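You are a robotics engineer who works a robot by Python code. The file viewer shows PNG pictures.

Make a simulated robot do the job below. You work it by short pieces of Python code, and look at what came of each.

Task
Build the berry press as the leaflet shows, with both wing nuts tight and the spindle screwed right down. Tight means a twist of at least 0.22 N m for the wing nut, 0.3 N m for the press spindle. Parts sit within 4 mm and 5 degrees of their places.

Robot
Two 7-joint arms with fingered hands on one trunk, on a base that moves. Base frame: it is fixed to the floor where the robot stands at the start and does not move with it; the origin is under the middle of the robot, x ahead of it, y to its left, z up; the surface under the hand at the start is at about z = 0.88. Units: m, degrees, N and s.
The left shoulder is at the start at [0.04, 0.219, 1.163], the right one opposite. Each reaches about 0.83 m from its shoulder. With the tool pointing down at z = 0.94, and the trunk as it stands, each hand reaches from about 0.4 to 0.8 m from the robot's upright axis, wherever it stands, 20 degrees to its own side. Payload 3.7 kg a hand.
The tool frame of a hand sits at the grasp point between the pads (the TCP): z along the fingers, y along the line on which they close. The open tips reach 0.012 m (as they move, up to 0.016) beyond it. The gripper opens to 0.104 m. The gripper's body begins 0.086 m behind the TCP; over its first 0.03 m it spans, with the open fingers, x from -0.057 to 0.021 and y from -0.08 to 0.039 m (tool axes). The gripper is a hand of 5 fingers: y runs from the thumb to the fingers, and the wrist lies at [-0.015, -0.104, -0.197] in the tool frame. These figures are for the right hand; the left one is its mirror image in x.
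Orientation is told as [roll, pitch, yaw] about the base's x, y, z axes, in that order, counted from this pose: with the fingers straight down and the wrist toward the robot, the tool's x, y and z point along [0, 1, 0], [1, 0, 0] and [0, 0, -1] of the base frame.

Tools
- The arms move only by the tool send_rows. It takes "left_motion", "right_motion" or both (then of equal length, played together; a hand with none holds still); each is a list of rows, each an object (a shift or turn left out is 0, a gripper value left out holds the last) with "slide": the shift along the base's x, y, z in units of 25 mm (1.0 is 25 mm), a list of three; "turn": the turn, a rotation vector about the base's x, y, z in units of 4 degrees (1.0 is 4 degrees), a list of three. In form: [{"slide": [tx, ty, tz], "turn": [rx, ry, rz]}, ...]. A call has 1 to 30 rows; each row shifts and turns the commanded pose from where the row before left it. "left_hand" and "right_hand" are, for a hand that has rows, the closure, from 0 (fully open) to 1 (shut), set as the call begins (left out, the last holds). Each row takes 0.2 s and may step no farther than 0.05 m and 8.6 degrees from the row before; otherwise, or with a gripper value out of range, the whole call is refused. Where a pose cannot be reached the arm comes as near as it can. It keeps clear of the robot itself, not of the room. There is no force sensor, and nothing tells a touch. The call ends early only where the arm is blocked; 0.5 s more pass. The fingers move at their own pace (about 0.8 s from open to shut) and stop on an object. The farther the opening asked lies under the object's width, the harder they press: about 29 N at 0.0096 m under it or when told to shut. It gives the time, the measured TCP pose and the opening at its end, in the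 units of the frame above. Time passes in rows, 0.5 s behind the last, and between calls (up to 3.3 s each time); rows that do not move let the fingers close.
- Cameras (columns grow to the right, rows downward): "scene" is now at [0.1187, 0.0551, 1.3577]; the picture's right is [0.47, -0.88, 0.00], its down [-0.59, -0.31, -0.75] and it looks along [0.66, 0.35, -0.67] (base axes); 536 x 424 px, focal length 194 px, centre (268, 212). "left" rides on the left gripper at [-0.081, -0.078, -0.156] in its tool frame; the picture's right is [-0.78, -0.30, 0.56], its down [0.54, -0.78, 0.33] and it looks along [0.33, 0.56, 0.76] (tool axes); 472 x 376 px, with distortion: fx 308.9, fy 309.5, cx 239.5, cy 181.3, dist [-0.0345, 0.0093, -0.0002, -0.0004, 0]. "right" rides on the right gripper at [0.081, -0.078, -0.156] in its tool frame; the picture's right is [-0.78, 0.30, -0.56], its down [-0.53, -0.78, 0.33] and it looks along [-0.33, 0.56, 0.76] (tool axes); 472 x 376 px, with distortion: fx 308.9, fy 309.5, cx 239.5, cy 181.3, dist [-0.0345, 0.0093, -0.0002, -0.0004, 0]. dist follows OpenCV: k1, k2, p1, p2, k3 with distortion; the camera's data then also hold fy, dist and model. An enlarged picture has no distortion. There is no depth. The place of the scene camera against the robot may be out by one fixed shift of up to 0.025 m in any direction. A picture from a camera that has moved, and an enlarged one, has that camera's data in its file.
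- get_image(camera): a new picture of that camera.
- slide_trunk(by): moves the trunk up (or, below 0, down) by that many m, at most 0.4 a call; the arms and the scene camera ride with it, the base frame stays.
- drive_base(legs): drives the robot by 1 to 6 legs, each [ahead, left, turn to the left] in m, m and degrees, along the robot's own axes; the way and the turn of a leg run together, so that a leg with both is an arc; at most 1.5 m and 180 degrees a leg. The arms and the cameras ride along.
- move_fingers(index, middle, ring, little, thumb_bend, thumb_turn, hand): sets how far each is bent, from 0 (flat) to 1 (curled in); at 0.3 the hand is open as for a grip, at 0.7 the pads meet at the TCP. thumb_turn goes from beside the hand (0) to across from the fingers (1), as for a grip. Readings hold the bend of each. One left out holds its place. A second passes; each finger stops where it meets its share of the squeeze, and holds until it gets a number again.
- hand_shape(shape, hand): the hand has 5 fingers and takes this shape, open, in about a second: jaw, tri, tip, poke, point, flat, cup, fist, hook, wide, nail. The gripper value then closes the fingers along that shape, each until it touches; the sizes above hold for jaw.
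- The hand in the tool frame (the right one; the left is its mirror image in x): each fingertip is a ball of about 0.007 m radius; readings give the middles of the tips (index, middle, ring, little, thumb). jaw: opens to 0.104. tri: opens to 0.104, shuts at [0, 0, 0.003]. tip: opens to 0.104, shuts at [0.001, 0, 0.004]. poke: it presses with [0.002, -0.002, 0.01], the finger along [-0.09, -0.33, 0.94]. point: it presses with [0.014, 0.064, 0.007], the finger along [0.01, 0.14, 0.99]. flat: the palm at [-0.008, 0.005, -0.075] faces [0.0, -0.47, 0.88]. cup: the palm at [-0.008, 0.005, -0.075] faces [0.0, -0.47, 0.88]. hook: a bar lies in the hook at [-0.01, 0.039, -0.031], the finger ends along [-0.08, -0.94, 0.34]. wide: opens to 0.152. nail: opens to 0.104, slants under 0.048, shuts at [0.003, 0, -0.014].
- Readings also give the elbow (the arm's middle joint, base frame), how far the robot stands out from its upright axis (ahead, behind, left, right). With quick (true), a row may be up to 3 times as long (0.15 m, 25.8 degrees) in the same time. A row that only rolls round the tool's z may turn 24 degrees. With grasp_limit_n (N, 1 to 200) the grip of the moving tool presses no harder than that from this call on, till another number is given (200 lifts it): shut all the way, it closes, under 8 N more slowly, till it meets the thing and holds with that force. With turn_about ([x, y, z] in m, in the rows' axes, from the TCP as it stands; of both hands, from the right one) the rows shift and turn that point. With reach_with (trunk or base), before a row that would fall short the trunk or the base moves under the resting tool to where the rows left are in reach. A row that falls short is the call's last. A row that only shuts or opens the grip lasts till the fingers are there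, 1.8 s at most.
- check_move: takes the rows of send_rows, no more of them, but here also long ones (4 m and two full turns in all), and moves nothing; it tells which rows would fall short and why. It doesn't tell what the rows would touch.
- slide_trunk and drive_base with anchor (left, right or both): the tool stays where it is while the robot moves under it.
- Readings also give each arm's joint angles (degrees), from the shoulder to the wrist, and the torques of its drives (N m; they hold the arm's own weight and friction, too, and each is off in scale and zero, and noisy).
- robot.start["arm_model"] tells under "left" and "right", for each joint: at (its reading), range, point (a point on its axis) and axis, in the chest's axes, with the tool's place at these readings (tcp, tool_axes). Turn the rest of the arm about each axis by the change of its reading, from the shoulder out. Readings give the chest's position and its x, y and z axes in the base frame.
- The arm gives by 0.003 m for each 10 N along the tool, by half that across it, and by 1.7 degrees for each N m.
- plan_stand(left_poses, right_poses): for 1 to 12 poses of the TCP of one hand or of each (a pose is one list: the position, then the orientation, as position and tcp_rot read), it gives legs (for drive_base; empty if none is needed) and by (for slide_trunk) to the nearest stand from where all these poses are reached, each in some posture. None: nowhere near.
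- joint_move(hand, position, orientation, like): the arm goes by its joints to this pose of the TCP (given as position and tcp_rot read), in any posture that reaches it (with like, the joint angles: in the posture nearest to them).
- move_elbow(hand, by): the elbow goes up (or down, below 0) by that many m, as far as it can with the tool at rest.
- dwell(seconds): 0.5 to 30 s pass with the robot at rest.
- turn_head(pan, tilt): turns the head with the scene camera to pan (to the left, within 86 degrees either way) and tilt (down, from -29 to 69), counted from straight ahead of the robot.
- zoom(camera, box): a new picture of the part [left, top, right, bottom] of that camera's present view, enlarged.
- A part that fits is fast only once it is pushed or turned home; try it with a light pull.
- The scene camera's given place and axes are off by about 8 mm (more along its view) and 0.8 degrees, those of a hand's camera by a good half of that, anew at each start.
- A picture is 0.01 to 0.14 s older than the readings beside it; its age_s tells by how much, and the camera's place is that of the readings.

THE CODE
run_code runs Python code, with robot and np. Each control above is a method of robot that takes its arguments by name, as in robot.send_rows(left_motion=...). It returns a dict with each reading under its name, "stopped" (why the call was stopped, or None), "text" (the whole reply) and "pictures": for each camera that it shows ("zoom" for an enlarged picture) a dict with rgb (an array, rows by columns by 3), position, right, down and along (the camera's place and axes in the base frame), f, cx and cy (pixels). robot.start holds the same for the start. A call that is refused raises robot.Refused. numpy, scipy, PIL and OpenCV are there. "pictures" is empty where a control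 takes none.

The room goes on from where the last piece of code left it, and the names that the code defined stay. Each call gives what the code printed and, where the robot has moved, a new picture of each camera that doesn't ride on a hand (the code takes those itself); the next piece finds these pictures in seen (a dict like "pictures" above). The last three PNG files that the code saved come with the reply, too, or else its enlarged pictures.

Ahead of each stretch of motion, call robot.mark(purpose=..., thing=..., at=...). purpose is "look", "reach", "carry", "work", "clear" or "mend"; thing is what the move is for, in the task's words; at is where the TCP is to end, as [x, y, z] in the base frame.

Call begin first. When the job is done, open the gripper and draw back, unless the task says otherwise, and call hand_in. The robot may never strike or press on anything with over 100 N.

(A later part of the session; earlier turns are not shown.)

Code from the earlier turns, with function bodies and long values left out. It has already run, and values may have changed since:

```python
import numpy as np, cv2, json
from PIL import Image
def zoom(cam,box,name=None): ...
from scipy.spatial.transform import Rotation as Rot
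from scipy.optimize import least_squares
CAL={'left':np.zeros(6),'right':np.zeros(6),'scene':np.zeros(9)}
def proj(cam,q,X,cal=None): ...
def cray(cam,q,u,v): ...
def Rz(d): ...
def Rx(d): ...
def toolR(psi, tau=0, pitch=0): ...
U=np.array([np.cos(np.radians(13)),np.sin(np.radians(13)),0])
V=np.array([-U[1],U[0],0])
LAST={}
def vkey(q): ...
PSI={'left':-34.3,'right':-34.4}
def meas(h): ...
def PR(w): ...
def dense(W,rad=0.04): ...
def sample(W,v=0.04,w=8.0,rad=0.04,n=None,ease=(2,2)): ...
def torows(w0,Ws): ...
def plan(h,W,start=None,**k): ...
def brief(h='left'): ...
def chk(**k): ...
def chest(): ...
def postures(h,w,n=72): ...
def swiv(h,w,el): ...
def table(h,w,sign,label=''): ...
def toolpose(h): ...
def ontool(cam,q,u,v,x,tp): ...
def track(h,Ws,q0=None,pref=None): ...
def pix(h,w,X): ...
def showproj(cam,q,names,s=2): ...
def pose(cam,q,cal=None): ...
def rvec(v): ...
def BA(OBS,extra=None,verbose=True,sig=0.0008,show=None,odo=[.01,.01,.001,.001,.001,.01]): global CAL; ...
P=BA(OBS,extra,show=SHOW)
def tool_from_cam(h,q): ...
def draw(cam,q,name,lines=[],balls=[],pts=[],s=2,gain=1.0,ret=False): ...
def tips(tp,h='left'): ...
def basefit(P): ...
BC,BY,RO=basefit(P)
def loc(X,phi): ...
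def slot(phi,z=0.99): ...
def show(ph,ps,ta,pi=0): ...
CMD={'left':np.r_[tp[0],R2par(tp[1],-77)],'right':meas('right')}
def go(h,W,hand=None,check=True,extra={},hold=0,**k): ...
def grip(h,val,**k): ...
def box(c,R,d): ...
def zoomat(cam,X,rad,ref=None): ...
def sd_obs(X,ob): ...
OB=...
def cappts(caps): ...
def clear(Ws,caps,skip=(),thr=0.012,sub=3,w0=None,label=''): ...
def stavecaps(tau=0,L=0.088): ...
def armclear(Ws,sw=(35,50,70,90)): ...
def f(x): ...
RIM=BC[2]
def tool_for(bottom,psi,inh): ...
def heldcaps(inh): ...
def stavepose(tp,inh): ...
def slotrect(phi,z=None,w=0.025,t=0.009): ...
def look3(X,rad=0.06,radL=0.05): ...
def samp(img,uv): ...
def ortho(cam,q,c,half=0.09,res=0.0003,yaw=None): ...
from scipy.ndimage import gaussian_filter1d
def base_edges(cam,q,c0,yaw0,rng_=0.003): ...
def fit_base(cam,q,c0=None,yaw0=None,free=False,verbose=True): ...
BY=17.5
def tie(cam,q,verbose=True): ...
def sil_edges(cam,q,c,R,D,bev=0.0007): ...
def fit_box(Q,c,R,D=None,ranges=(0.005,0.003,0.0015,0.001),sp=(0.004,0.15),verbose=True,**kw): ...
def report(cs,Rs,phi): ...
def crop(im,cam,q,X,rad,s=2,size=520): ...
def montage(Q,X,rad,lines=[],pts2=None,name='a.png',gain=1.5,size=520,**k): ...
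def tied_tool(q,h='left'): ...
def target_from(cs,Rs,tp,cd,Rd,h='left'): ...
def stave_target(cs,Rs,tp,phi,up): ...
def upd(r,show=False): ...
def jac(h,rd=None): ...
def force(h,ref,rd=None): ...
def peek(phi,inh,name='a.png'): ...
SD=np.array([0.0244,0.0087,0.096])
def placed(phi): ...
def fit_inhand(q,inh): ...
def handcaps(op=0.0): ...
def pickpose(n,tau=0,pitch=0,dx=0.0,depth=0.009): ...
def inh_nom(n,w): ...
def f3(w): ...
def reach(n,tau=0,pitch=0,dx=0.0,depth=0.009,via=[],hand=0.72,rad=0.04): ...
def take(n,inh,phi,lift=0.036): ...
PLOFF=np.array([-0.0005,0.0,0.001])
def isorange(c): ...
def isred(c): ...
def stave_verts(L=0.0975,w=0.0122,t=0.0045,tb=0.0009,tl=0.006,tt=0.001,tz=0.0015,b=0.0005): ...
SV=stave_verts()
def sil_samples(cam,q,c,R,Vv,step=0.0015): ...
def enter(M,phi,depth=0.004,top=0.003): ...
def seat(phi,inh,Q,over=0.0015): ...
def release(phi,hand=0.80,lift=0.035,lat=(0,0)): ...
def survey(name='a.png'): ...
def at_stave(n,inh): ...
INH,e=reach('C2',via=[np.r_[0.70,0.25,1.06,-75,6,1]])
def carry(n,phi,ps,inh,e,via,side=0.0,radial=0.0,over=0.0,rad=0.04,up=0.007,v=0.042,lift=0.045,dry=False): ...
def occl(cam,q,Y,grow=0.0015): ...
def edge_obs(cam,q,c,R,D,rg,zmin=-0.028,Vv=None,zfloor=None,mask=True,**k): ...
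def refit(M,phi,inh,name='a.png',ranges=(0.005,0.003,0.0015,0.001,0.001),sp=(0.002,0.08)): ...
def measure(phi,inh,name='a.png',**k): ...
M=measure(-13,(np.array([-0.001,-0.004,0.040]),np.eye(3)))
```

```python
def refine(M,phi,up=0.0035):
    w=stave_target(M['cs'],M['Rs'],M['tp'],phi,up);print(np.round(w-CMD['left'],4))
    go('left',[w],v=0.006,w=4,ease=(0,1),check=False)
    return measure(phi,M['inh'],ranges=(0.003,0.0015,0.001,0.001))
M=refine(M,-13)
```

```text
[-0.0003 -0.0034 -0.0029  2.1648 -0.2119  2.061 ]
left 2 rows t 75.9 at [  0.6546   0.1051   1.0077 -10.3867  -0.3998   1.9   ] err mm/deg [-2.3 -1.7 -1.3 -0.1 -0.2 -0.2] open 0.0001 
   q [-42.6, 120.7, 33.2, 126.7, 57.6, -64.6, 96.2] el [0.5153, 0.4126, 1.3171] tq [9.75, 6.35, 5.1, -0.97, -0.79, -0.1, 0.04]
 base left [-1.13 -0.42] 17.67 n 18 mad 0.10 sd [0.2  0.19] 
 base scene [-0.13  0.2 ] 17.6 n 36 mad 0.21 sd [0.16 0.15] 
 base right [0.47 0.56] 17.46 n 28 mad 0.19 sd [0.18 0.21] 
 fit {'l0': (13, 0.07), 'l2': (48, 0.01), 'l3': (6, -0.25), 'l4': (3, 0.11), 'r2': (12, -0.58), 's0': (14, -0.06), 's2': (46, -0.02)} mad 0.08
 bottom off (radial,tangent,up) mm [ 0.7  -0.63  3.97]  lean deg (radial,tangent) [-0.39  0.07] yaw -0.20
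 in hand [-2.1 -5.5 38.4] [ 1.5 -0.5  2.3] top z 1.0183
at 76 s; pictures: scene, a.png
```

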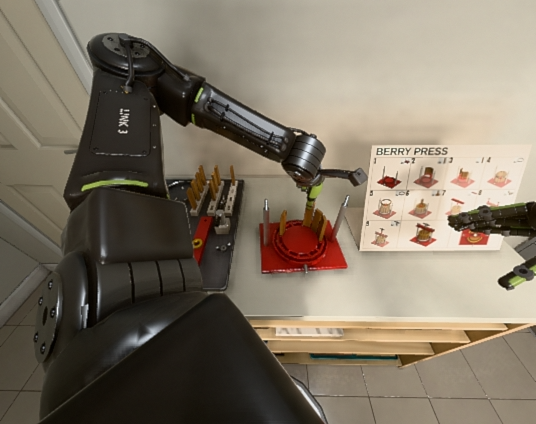

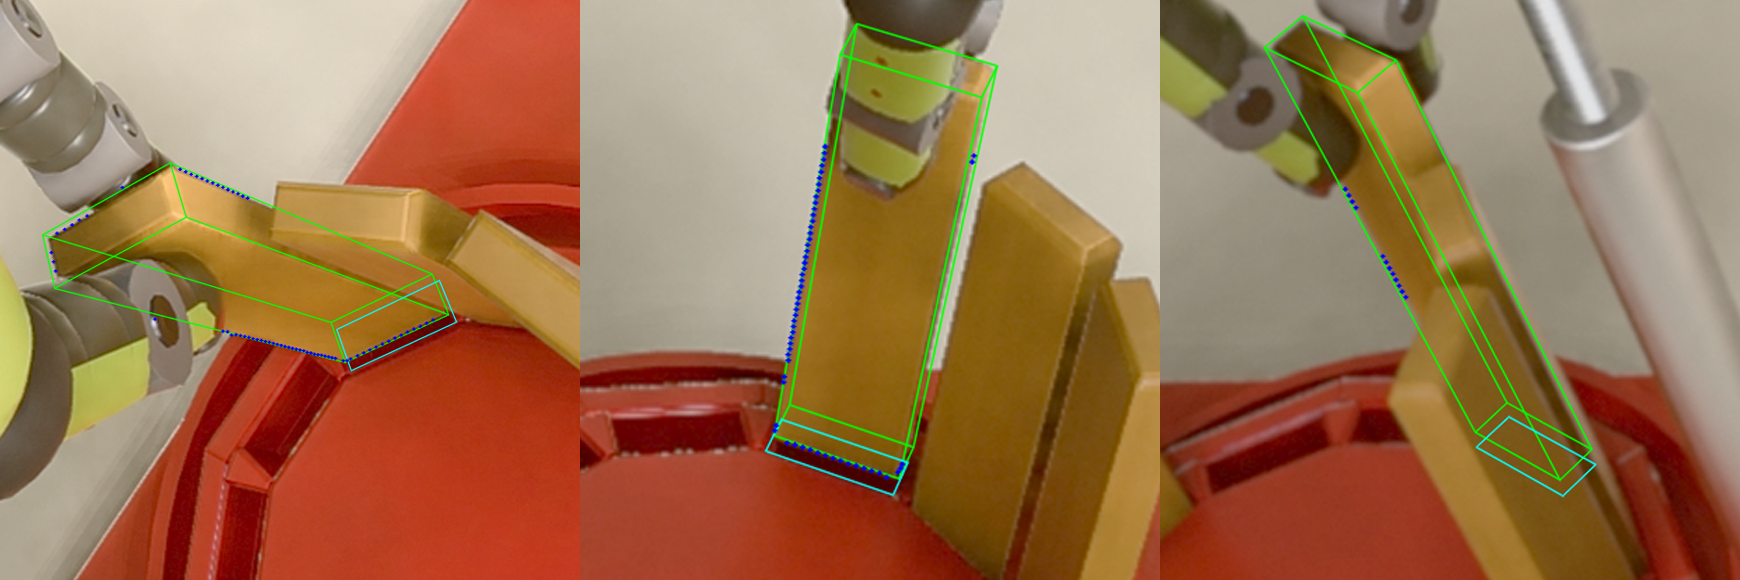

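```python
INH=M['inh'];Q=enter(M,-13,0.003)
```

```text
[ 0.      0.0006 -0.001   0.2026 -0.0832 -0.3845]
t 77.1 F [-0.1  0.   0.3] err [-2.3 -0.  -1.6 -0.2 -0.6  0. ]
 bottom off (radial,tangent,up) mm [ 0.16  1.71 -3.87]  lean deg (radial,tangent) [-0.09 -0.3 ] yaw -0.26
at 77 s; pictures: scene, a.png
```

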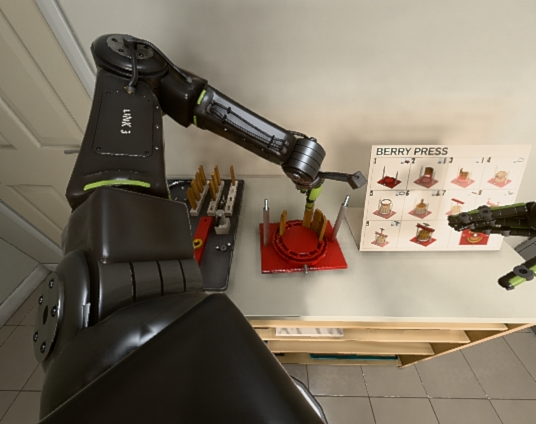

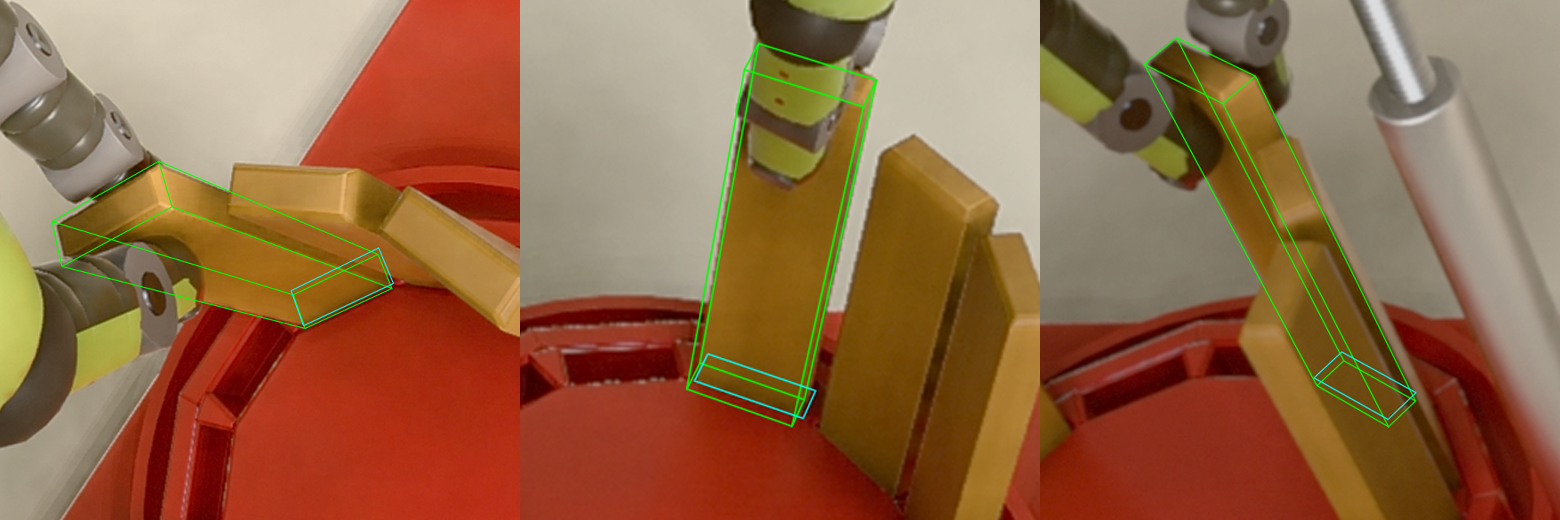

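```python
def seat(phi,M,over=0.001):
    # floor is reached by the commanded way from the last good measurement
    dz=-0.0132-over+0.003
    ref=dict(LAST);go('left',[CMD['left']+[0,0,dz,0,0,0]],v=0.006,ease=(0,1),check=False);print('F',np.round(force('left',ref),1))
seat(-13,M);release(-13,0.78)
w0=CMD['left'].copy()
INH,e=reach('C3',-14,via=[w0+[0,0,0.045,0,0,0],np.r_[0.76,0.3,1.06,-55,-10,0]],rad=[0.02,0.08,0.03]);Q=survey()
```

```text
left 3 rows t 78.2 at [  0.6561   0.1072   0.9905 -10.3749  -0.7996   1.8002] err mm/deg [-0.8 -0.1 -0.3 -0.2 -0.5  0.1] open 0.0001 
   q [-45.4, 121.4, 32.6, 126.4, 54.9, -63.7, 98.3] el [0.523, 0.4003, 1.3141] tq [8.8, 5.31, 4.45, -0.67, -0.42, 0.14, -0.04]
F [-0.5 -0.6 -3.1]
t 79.7 open 0.0204 tips [[-0.0002, 0.0184, 0.0051], [0.0081, -0.0032, -0.0487], [0.0253, -0.0067, -0.0564], [0.0358, -0.0085, -0.0633], [-0.0001, -0.02, 0.0027]] err [-2.3 -1.3 -0.9 -0.2 -0.5  0. ]
reach near (mm,row,part): {'S-13': (7.2, 0.0, 12.0)}
own near (mm,row,part): {}
left 13 rows t 83.5 at [  0.8257   0.4145   0.9755 -77.302  -14.2996  -0.4128] err mm/deg [-1.5 -1.7 -1.2 -0.3 -0.3 -0.4] open 0.0285 
   q [-41.0, 99.0, 20.0, 53.3, 146.6, -60.5, -96.1] el [0.4781, 0.4894, 1.2327] tq [6.99, 12.45, 4.64, -1.36, 0.64, 0.25, 0.11]
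 fit {'l2': (2, 0.03), 'l4': (1, -0.04)} mad 0.23
 stave top minus wanted (u,v,z) mm [0.1 0.6 0.4]
 base scene [-0.23  0.22] 17.53 n 33 mad 0.21 sd [0.17 0.16] 
 base right [0.62 0.55] 17.46 n 29 mad 0.22 sd [0.2  0.22]
at 84 s; pictures: scene, b.png, a.png
```

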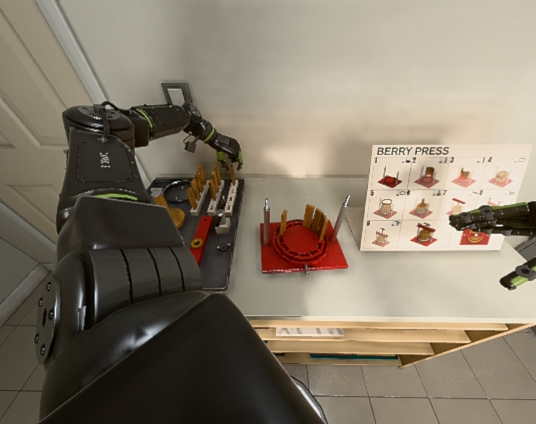

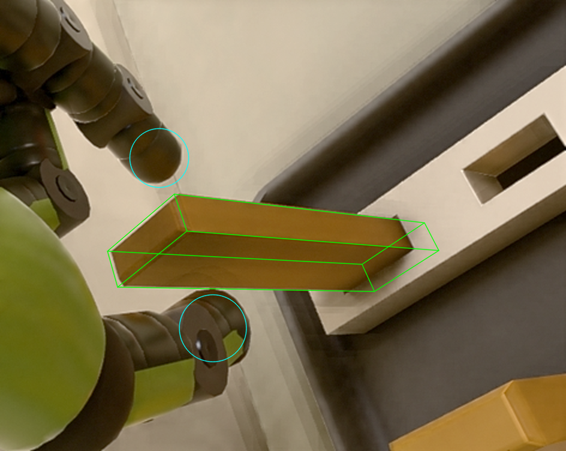

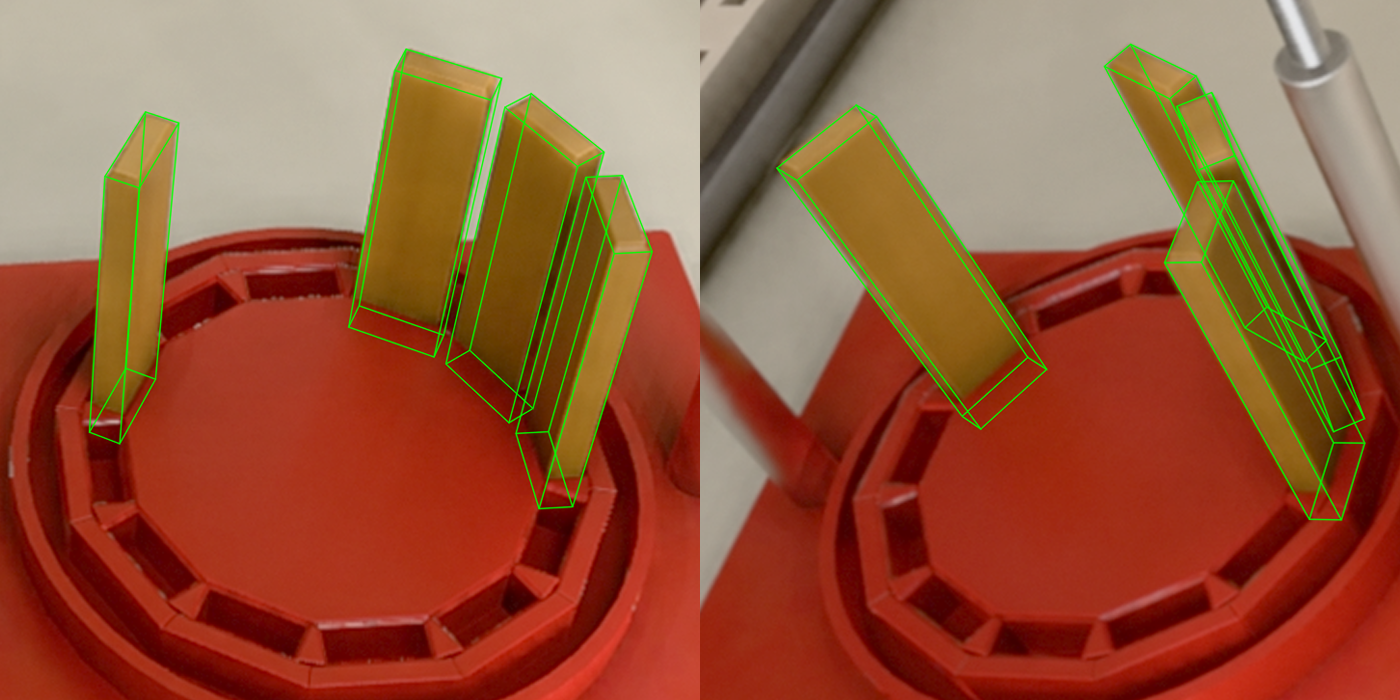

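```python
def at_stave(n,inh):
    q=zoom('left',[190,160,360,320]);tp=tool_from_cam('left',q)
    c0=P[n]-[0,0,0.048]
    cs,Rs,pts=fit_box({'left':q},c0,toolR(-77),ranges=(0.004,0.002,0.001),sp=(0.0015,0.002),zfloor=0.91,verbose=True,mask=False)
    o=pose('left',q)[0];top=cs+[0,0,0.048];d=(top-o)/(top-o)[2];top=top+d*(P[n][2]-top[2])
    want=tp[0]+tp[1]@(inh[0]-inh[1][:,2]*SD[2]/2);e=top-want
    print(' stave top minus wanted (u,v,z) mm',np.round([e@U*1e3,e@V*1e3,e[2]*1e3],1))
    im=draw('left',q,None,lines=box(cs,Rs,SD),balls=[tips(tp)[i] for i in (0,4)],gain=1.4,ret=True);Image.fromarray(im).resize((566,451)).save('b.png');return inh,e
INH,e=at_stave('C3',INH)
def bias(inh): return (inh[0]+[0,-0.002,0],rvec([0.02,0,0.02])@inh[1])
M=carry('C3',17,17,bias(INH),e,[[0.79,0.31,1.03,-55,-14,0],[0.70,0.155,1.025,13,-14,0]],side=0.002,radial=0.002,rad=[0.06,0.03])
```

```text
fit {'l2': (69, 0.01), 'l3': (15, -0.01), 'l4': (3, 0.04)} mad 0.02
 stave top minus wanted (u,v,z) mm [-0.1  0.5  0.4]
hand near (mm,row,part): {}
stave near (mm,row,part): {}
t 85.2 open 0.0063 tips [[-0.0011, 0.0109, 0.0036], [0.0072, -0.003, -0.0508], [0.0243, -0.007, -0.0602], [0.0361, -0.0078, -0.0651], [-0.0009, -0.0091, 0.0029]] err [-1.5 -1.5 -1.5 -0.3 -0.3 -0.3]
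18 rows t 89.9 err [-1.5 -0.9 -0.9 -0.4 -0.7 -0.2] [-49.8, 134.7, 39.3, 117.1, 75.6, -88.3, 111.3] [0.5385, 0.3339, 1.341] [-0.0011, 0.0109, 0.0036] [-0.0007, -0.0088, 0.0031]
 base left [ 0.13 -0.26] 17.73 n 12 mad 0.30 sd [0.21 0.29] 
 base scene [-0.35  0.2 ] 17.56 n 33 mad 0.14 sd [0.17 0.15] 
 base right [0.56 1.2 ] 17.38 n 23 mad 0.28 sd [0.23 0.27] 
 fit {'l0': (7, 0.2), 'l2': (56, 0.22), 'l3': (7, -0.06), 'l4': (3, 0.39), 'r0': (6, 0.17), 'r2': (52, -0.74), 's0': (14, -0.19), 's1': (2, 0.41), 's2': (93, -0.21)} mad 0.27
 bottom off (radial,tangent,up) mm [0.61 1.84 9.33]  lean deg (radial,tangent) [4.46 0.02] yaw -0.52
 in hand [-11.1  -2.2  36.4] [  5.6 -14.7   1.7] top z 1.0234
at 90 s; pictures: scene, b.png, a.png
```

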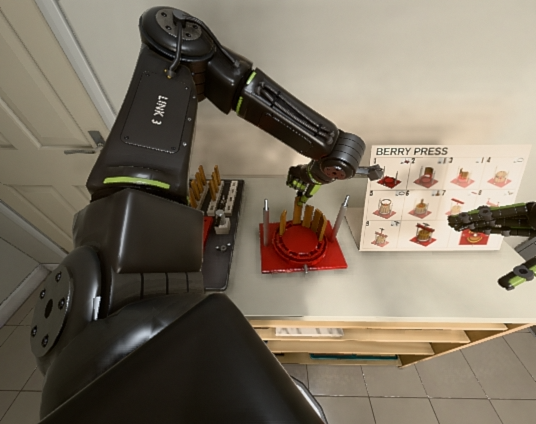

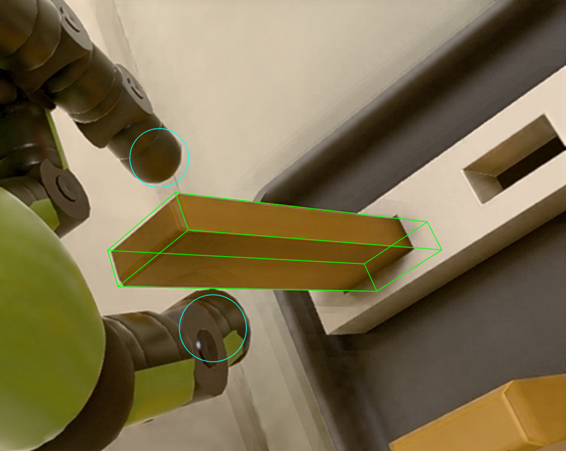

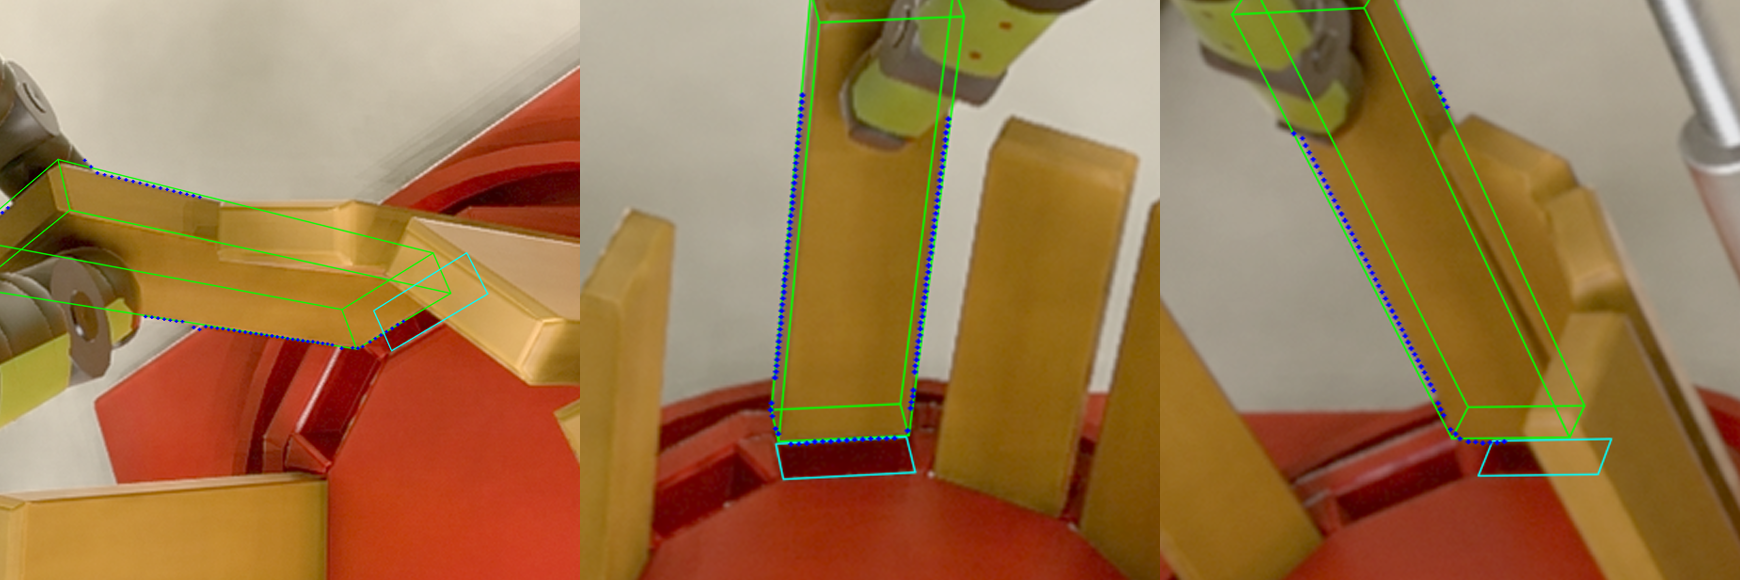

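```python
def good(M,tol=1.3): o,l,y=M['rep'];return np.abs(o[:2]).max()*1000<tol and abs(y)<2.5 and np.abs(l).max()<2
M=refine(M,17)
if good(M,1.6): Image.open('a.png').save('b.png');INH=M['inh'];Q=enter(M,17,0.003)
```

```text
[-0.0064 -0.004  -0.0057  1.623   0.1194  4.5935]
left 3 rows t 90.9 at [  0.6476   0.1369   1.0059  20.2741 -14.2352   5.5716] err mm/deg [-1.2  0.1 -1.6 -0.  -0.4 -0.5] open 0.0056 
   q [-51.3, 137.5, 38.7, 119.8, 73.0, -90.2, 118.8] el [0.5405, 0.3157, 1.3421] tq [11.93, 4.38, 4.41, -1.6, -0.44, -0.57, 0.09]
 base left [-1.23 -0.7 ] 17.74 n 11 mad 0.31 sd [0.25 0.27] 
 base scene [-0.31  0.27] 17.65 n 30 mad 0.15 sd [0.18 0.17] 
 base right [0.48 1.11] 17.34 n 22 mad 0.30 sd [0.23 0.28] 
 fit {'l0': (6, 0.4), 'l2': (47, 0.22), 'l3': (8, -0.1), 'l4': (3, 0.15), 'r0': (4, -0.11), 'r2': (43, -0.77), 's0': (13, -0.11), 's1': (3, 0.04), 's2': (88, -0.17)} mad 0.26
 bottom off (radial,tangent,up) mm [-0.36  0.38  2.35]  lean deg (radial,tangent) [0.01 0.3 ] yaw 2.29
 in hand [-11.3  -2.2  35.7] [  5.6 -14.6  -0.3] top z 1.0167
[ 0.0006 -0.0006  0.0007 -2.2894 -0.2979  0.0227]
t 92.1 F [ 0.2 -0.1 -2. ] err [-0.7 -0.7 -0.8  0.1 -0.6 -0.2]
 bottom off (radial,tangent,up) mm [ 0.41 -0.86 -1.42]  lean deg (radial,tangent) [-0.25 -0.14] yaw 0.14
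at 92 s; pictures: scene, b.png, a.png
```

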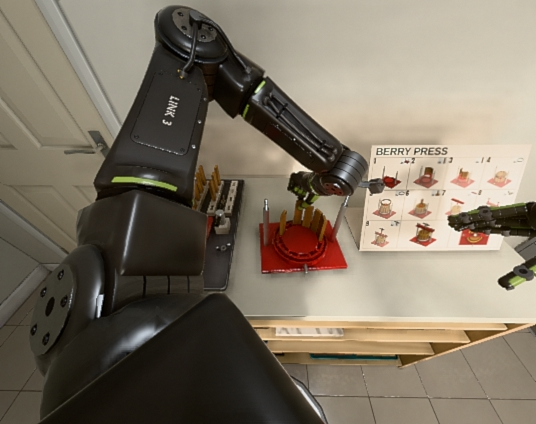

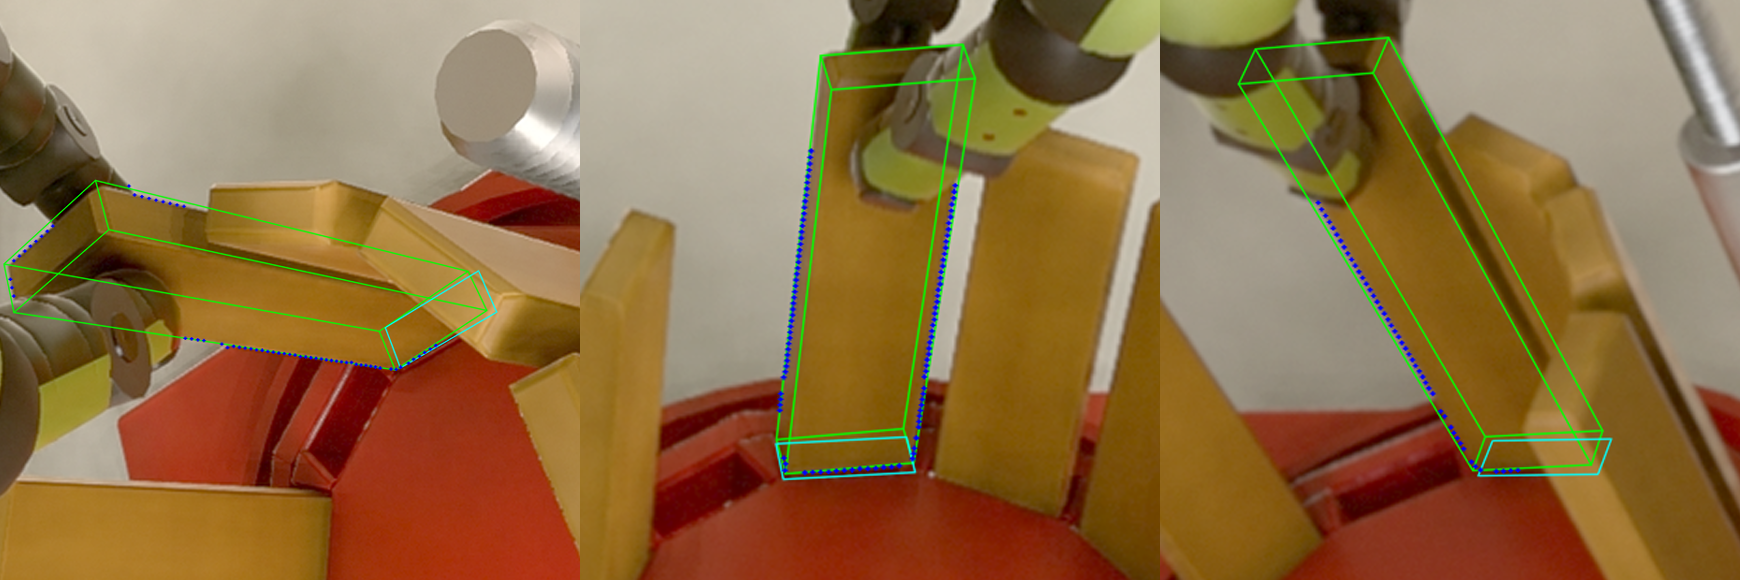

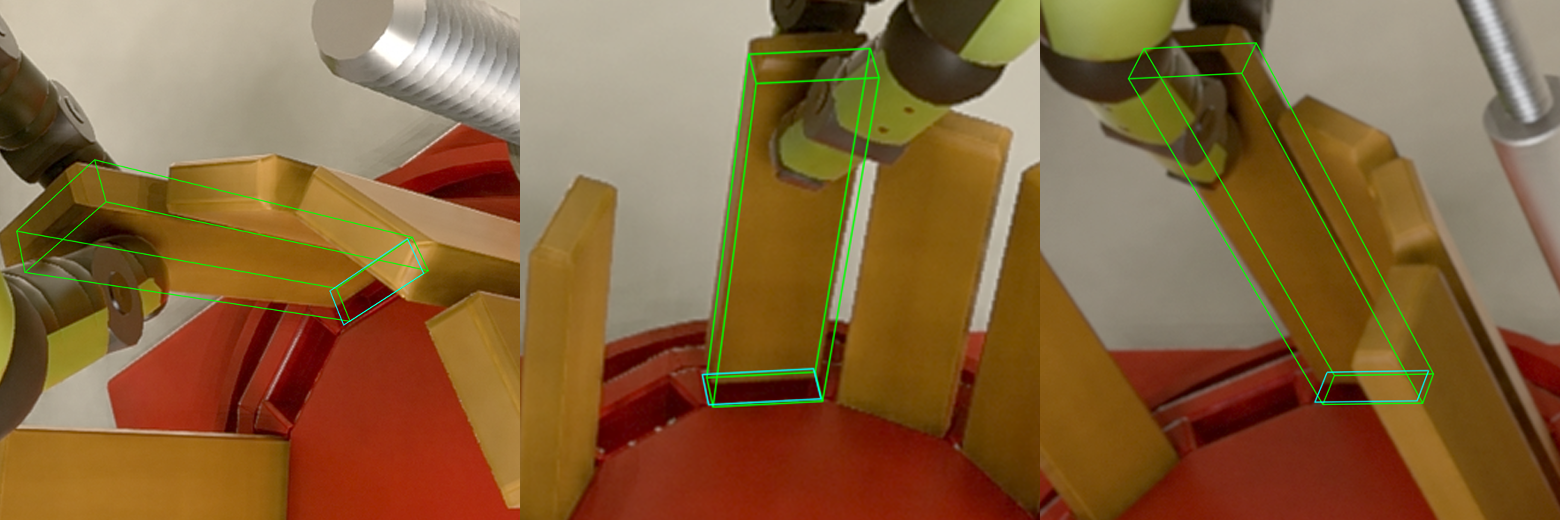

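```python
print(LAST['left_fingertips'][0],LAST['left_fingertips'][4],LAST['left_bend'])
M0=measure(17,(INH[0]+[0,0.004,-0.001],rvec([-0.09,0,0])@INH[1]),name='b.png')
robot.mark(purpose='mend',thing='stave',at=f3(CMD['left']+[0,0,0.008,0,0,0]))
go('left',[CMD['left']+[0,0,0.008,0,0,0]],v=0.005,ease=(0,0));print(LAST['left_fingertips'][0],LAST['left_fingertips'][4],LAST['left_bend'])
M=measure(17,M0['inh'])
```

```text
[-0.0014, 0.0101, 0.0039] [-0.0007, -0.0079, 0.0034] [0.69, 1.0, 1.0, 1.0, 0.69, 1.0]
 base left [ 0.11 -1.87] 17.8 n 11 mad 0.20 sd [0.28 0.26] 
 base scene [-0.23  0.25] 17.63 n 33 mad 0.19 sd [0.17 0.16] 
 base right [0.61 1.19] 17.4 n 21 mad 0.41 sd [0.25 0.29] 
 fit {'l0': (4, 0.38), 'l2': (42, 0.19), 'l3': (9, -0.06), 'l4': (3, 0.36), 'r0': (2, -0.1), 'r2': (37, -0.65), 's0': (14, -0.06), 's1': (3, 0.26), 's2': (85, -0.16)} mad 0.23
 bottom off (radial,tangent,up) mm [ 3.97 -0.33  3.24]  lean deg (radial,tangent) [-2.57 -0.12] yaw 0.76
 in hand [-9.9 -0.4 31.4] [  3.3 -14.6  -1.2] top z 1.0175
left 2 rows t 92.8 at [  0.6477   0.1358   1.0087  18.2403 -14.822    6.0004] err mm/deg [-1.7 -0.3 -1.5  0.2 -0.7 -0. ] open 0.0069 
   q [-50.6, 137.5, 38.4, 120.3, 72.1, -89.7, 117.0] el [0.5391, 0.3171, 1.3458] tq [11.85, 3.5, 4.35, -1.47, -0.53, -0.57, 0.04]
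[-0.0011, 0.0074, 0.003] [-0.0014, -0.0067, 0.0019] [0.7, 1.0, 1.0, 1.0, 0.69, 1.0]
 base left [-1.14 -1.16] 17.81 n 13 mad 0.17 sd [0.28 0.25] 
 base scene [-0.35  0.29] 17.69 n 31 mad 0.15 sd [0.18 0.17] 
 base right [0.56 1.29] 17.29 n 22 mad 0.35 sd [0.23 0.27] 
 fit {'l0': (7, 0.37), 'l2': (48, 0.24), 'l3': (8, -0.06), 'r0': (3, -0.21), 'r2': (45, -0.63), 's0': (12, -0.21), 's1': (2, 0.64), 's2': (90, -0.17)} mad 0.31
 bottom off (radial,tangent,up) mm [ 4.61 -0.44 10.87]  lean deg (radial,tangent) [-3.14 -0.22] yaw -1.11
 in hand [-10.2  -0.2  31.5] [  2.6 -14.6   0.5] top z 1.0251
at 93 s; pictures: scene, b.png, a.png
```

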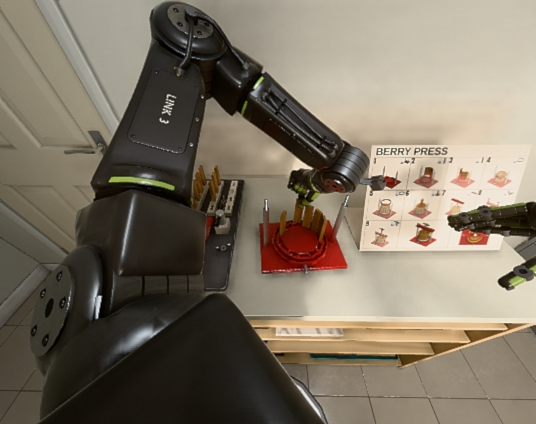

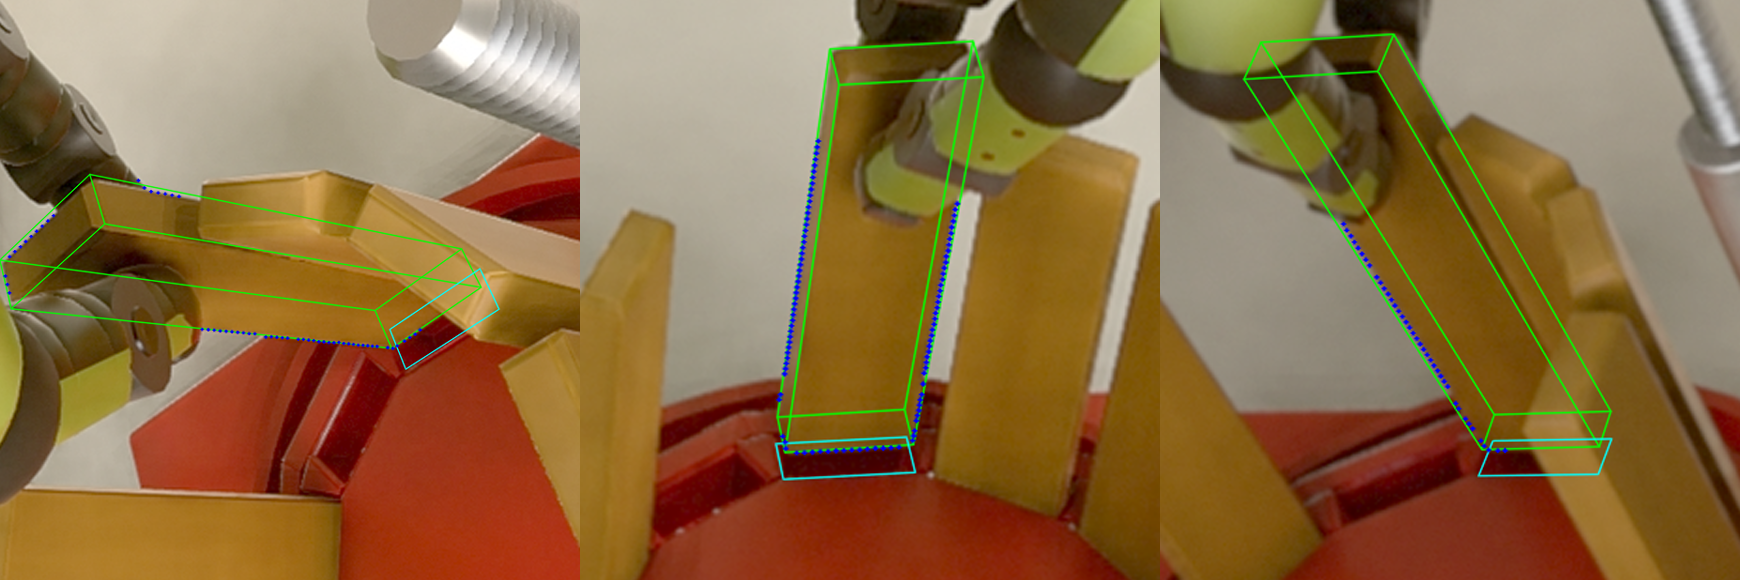

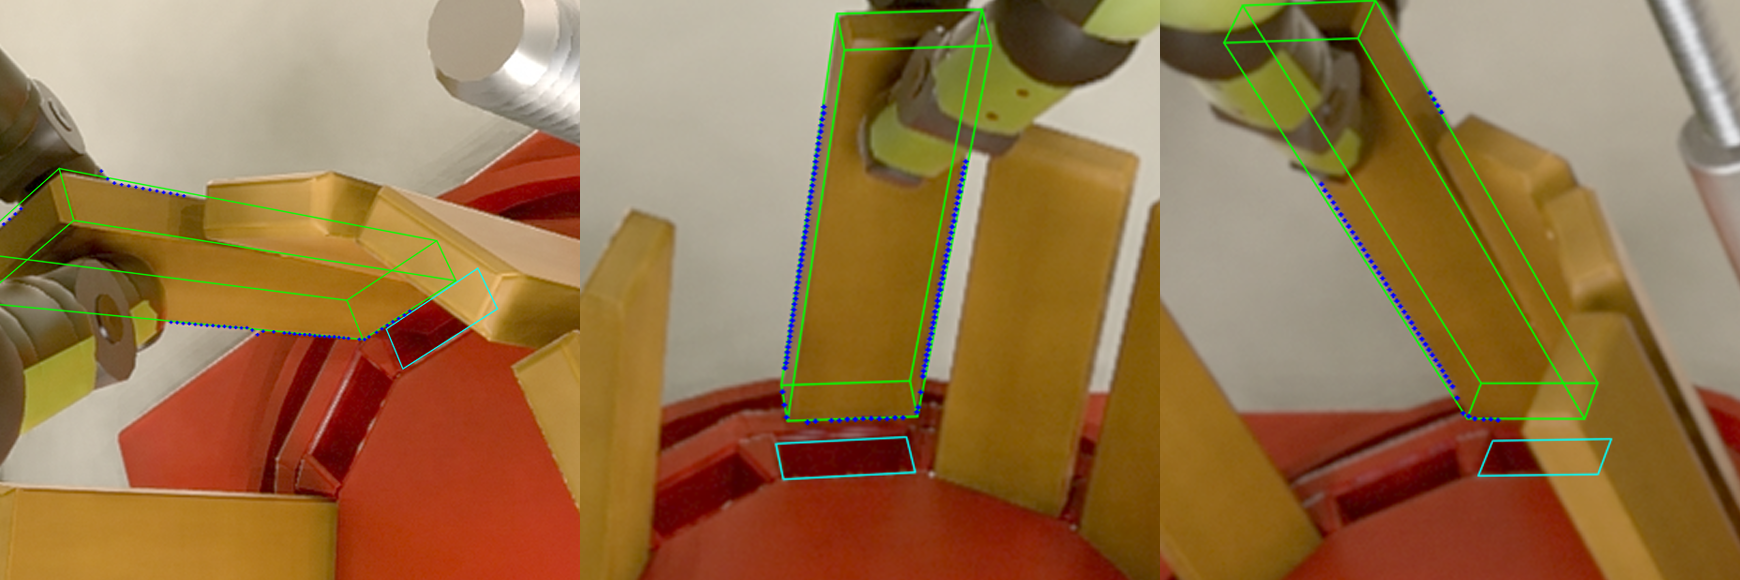

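```python
def local_tie(cam,q,X,sig=0.04,verbose=True):
    E=base_edges(cam,q,BC,BY,0.0018)
    if len(E)<3: return np.zeros(2)
    A=np.array([n[:2] for k,p,n,*_ in E]);b=np.array([e[3] for e in E]);w=np.minimum(1,np.array([e[4] for e in E])/0.35)
    w=w*np.sqrt(np.array([np.exp(-(np.linalg.norm((BC+e[1]-X)[:2])/sig)**2/2) for e in E]))
    s=least_squares(lambda x:np.r_[w*(A@x-b)/0.0003,x/0.0007],np.zeros(2),loss='soft_l1',x_scale=1e-3)
    if verbose: print('  local',cam,np.round(s.x*1000,2),'w %.1f'%(w**2).sum(),[(e[0],e[5],round(e[3]*1000,1)) for e,ww in zip(E,w) if ww>0.6])
    return s.x
def foot(M,phi,verbose=True):
    Q=M['Q'];c,R=M['cs'].copy(),M['Rs'];old={}
    for cam,q in Q.items():
        old[vkey(q)]=CAL.get(vkey(q),np.zeros(6)).copy();d=local_tie(cam,q,slot(phi),verbose=verbose);CAL[vkey(q)]=old[vkey(q)]-np.r_[d,0,0,0,0]
    c0=c.copy()
    for rg in (0.0015,0.001):
        A=[];b=[];tag=[]
        for cam,q in Q.items():
            E=[e for e in edge_obs(cam,q,c,R,SD,rg) if e[0][2]>0.012]
            for X,N,ax,uv in E:
                o,dv=cray(cam,q,*uv);n=R@N;Y=c+R@X;Yo=o+dv*((Y-o)@dv);A.append(n);b.append((Yo-Y)@n);tag.append((cam[0],ax,int(np.sign(X[0])) if ax else int(np.sign(X[1]))))
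        A=np.array(A);b=np.array(b);w=np.array([min(1,np.sqrt(6/tag.count(t))) for t in tag])
        s=least_squares(lambda x:np.r_[w*(A@x-b)/0.0004,(x+c-c0)/0.001],np.zeros(3),loss='soft_l1',x_scale=1e-3);c=c+s.x
    r=b-A@s.x
    if verbose: print('  foot',{''.join(map(str,t)):(tag.count(t),round(float(np.median([x for x,tt in zip(r,tag) if tt==t]))*1000,2)) for t in sorted(set(tag))})
    CAL.update(old);return c,report(c,R,phi)
for m in (M0,M):
    for c in m['Q']: tie(c,m['Q'][c],verbose=False) if c!='left' else None
    foot(m,17)
```

```text
local left [0.18 0.25] w 2.2 [('rin', 0, np.float64(-0.3)), ('hw', 1, np.float64(-0.1))]
  local scene [0.15 0.11] w 1.8 [('hw', 0, np.float64(-0.1)), ('hw', 1, np.float64(-0.1))]
  local right [0.43 0.21] w 1.5 [('hw', 1, np.float64(0.1))]
  foot {'l0-1': (4, 0.36), 'l21': (23, 0.18), 'r0-1': (2, -0.0), 'r21': (21, -0.55), 's0-1': (14, -0.18), 's11': (3, 0.23), 's2-1': (21, -0.27), 's21': (19, -0.12)}
 bottom off (radial,tangent,up) mm [ 3.76 -0.37  3.1 ]  lean deg (radial,tangent) [-2.57 -0.12] yaw 0.76
  local left [0.09 0.33] w 1.9 [('hw', 1, np.float64(-0.1))]
  local scene [0.11 0.29] w 1.4 []
  local right [0.37 0.03] w 1.2 [('hw', 1, np.float64(0.2))]
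  foot {'l0-1': (7, 0.3), 'l21': (22, 0.13), 'r0-1': (3, -0.01), 'r21': (22, -0.45), 's0-1': (13, -0.25), 's11': (2, 0.57), 's2-1': (20, -0.3), 's21': (22, -0.18)}
 bottom off (radial,tangent,up) mm [ 4.3  -0.6  10.95]  lean deg (radial,tangent) [-3.14 -0.22] yaw -1.11
at 93 s; pictures: none, as the robot has not moved
```

```python
M=refine(M,17,0.005)
```

```text
[-0.0004  0.0006 -0.0057  0.3152  0.2182 -3.2413]
left 2 rows t 93.6 at [  0.6478   0.1374   1.0029  18.1417 -14.386    2.581 ] err mm/deg [-1.2  0.6 -1.6 -0.2 -0.4 -0.2] open 0.0069 
   q [-50.9, 136.0, 38.7, 118.9, 73.9, -88.1, 114.9] el [0.5358, 0.3262, 1.3401] tq [11.16, 3.72, 4.48, -1.3, -0.49, -0.42, 0.03]
 base left [-2.09 -1.06] 17.67 n 12 mad 0.21 sd [0.24 0.25] 
 base scene [-0.26  0.19] 17.58 n 31 mad 0.16 sd [0.18 0.16] 
 base right [0.53 1.23] 17.31 n 21 mad 0.30 sd [0.23 0.27] 
 fit {'l0': (6, 0.39), 'l2': (47, 0.22), 'l3': (9, -0.1), 'l4': (3, 0.21), 'r0': (5, 0.03), 'r2': (44, -0.71), 's0': (14, -0.19), 's1': (3, 0.34), 's2': (89, -0.17)} mad 0.27
 bottom off (radial,tangent,up) mm [0.44 0.12 5.42]  lean deg (radial,tangent) [-0.1   0.12] yaw 0.17
 in hand [-10.3  -0.4  30.8] [  2.5 -14.6   0.1] top z 1.0198
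at 94 s; pictures: scene, a.png
```

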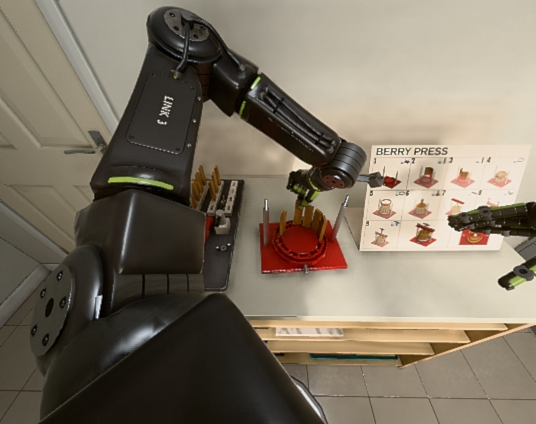

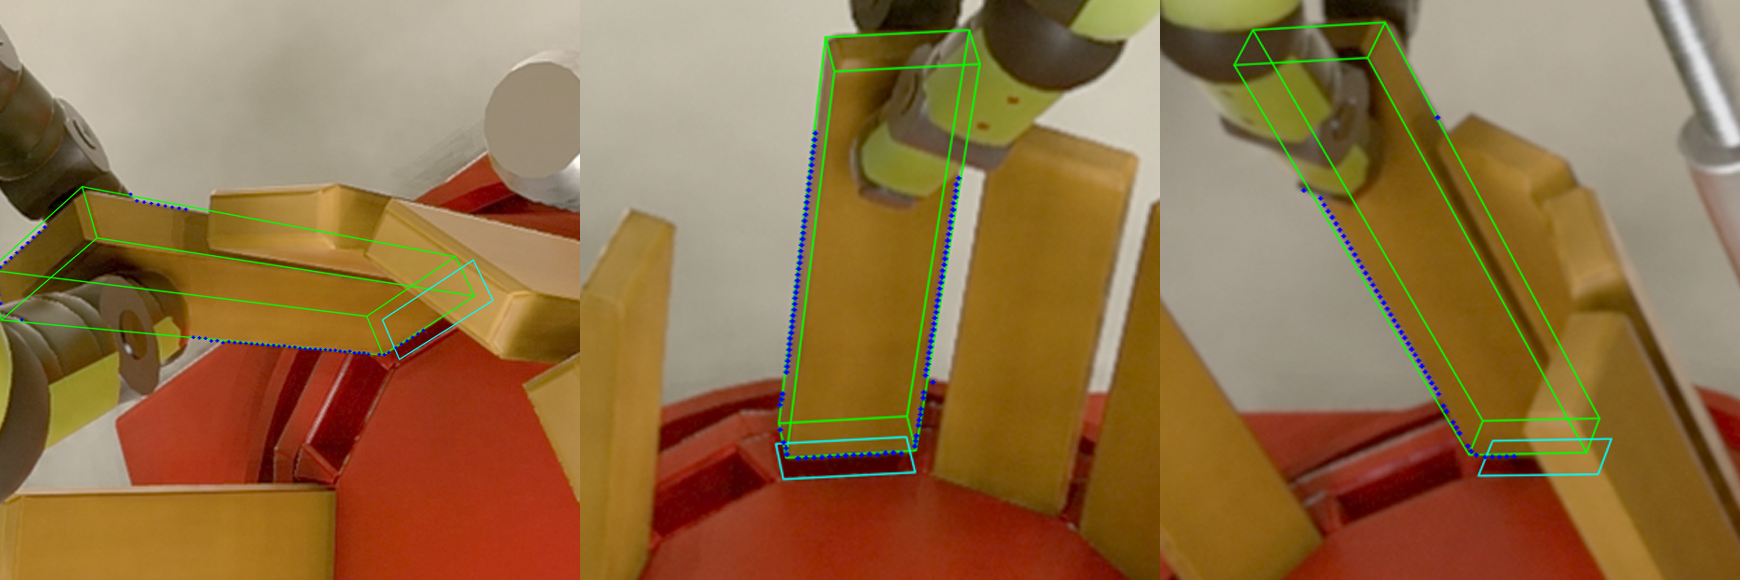

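```python
def enter(M,phi,aim=(0,0),to=-0.002):
    o,l,y=M['rep'];w0=CMD['left'].copy();top=min(o[2]-0.0003,0.0045)
    if abs(y)>1.5 or np.abs(l).max()>1: w=stave_target(M['cs'],M['Rs'],M['tp'],phi,top)
    else: w=w0+np.r_[Rz(phi+BY-17)@(np.array([0,0,top])-o),0,0,0]
    w=w+np.r_[Rz(phi+BY-17)@[aim[0],aim[1],0],0,0,0];print(np.round(w-w0,4))
    Ws=[w]+[w-[0,0,dz,0,0,0] for dz in ((top-to)*0.3,(top-to)*0.65,top-to)]
    ref=dict(LAST);r=upd(robot.send_rows(left_motion=torows(w0,Ws)));CMD['left']=Ws[-1];PSI['left']=Ws[-1][3]
    F=force('left',ref);print('t',LAST['clock'],'F',np.round(F,1),'err',np.round((meas('left')-CMD['left'])*[1e3,1e3,1e3,1,1,1],1))
    return peek(phi,M['inh'])
def seat(phi,M,over=0.001,frm=-0.002):
    ref=dict(LAST);go('left',[CMD['left']+[0,0,-0.0132-over-frm,0,0,0]],v=0.006,ease=(0,1),check=False);print('F',np.round(force('left',ref),1))
robot.mark(purpose='carry',thing='stave',at=f3(slot(17,0.988)))
clear(CMD['left']-[0,0,0.02,0,0,0],handcaps(0.005))
Q=enter(M,17,aim=(-0.0005,0))
```

```text
near (mm,row,part): {'S-13': (11.4, 0.0, 1.0)}
[-0.0009 -0.0004 -0.0009  0.      0.      0.    ]
t 94.6 F [ 0.7 -0.2 -0. ] err [-1.   0.1 -1.7 -0.2 -0.5 -0.2]
no tie left
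 bottom off (radial,tangent,up) mm [-2.34 -0.55 -1.95]  lean deg (radial,tangent) [-0.09  0.2 ] yaw 0.26
at 95 s; pictures: scene, a.png
```

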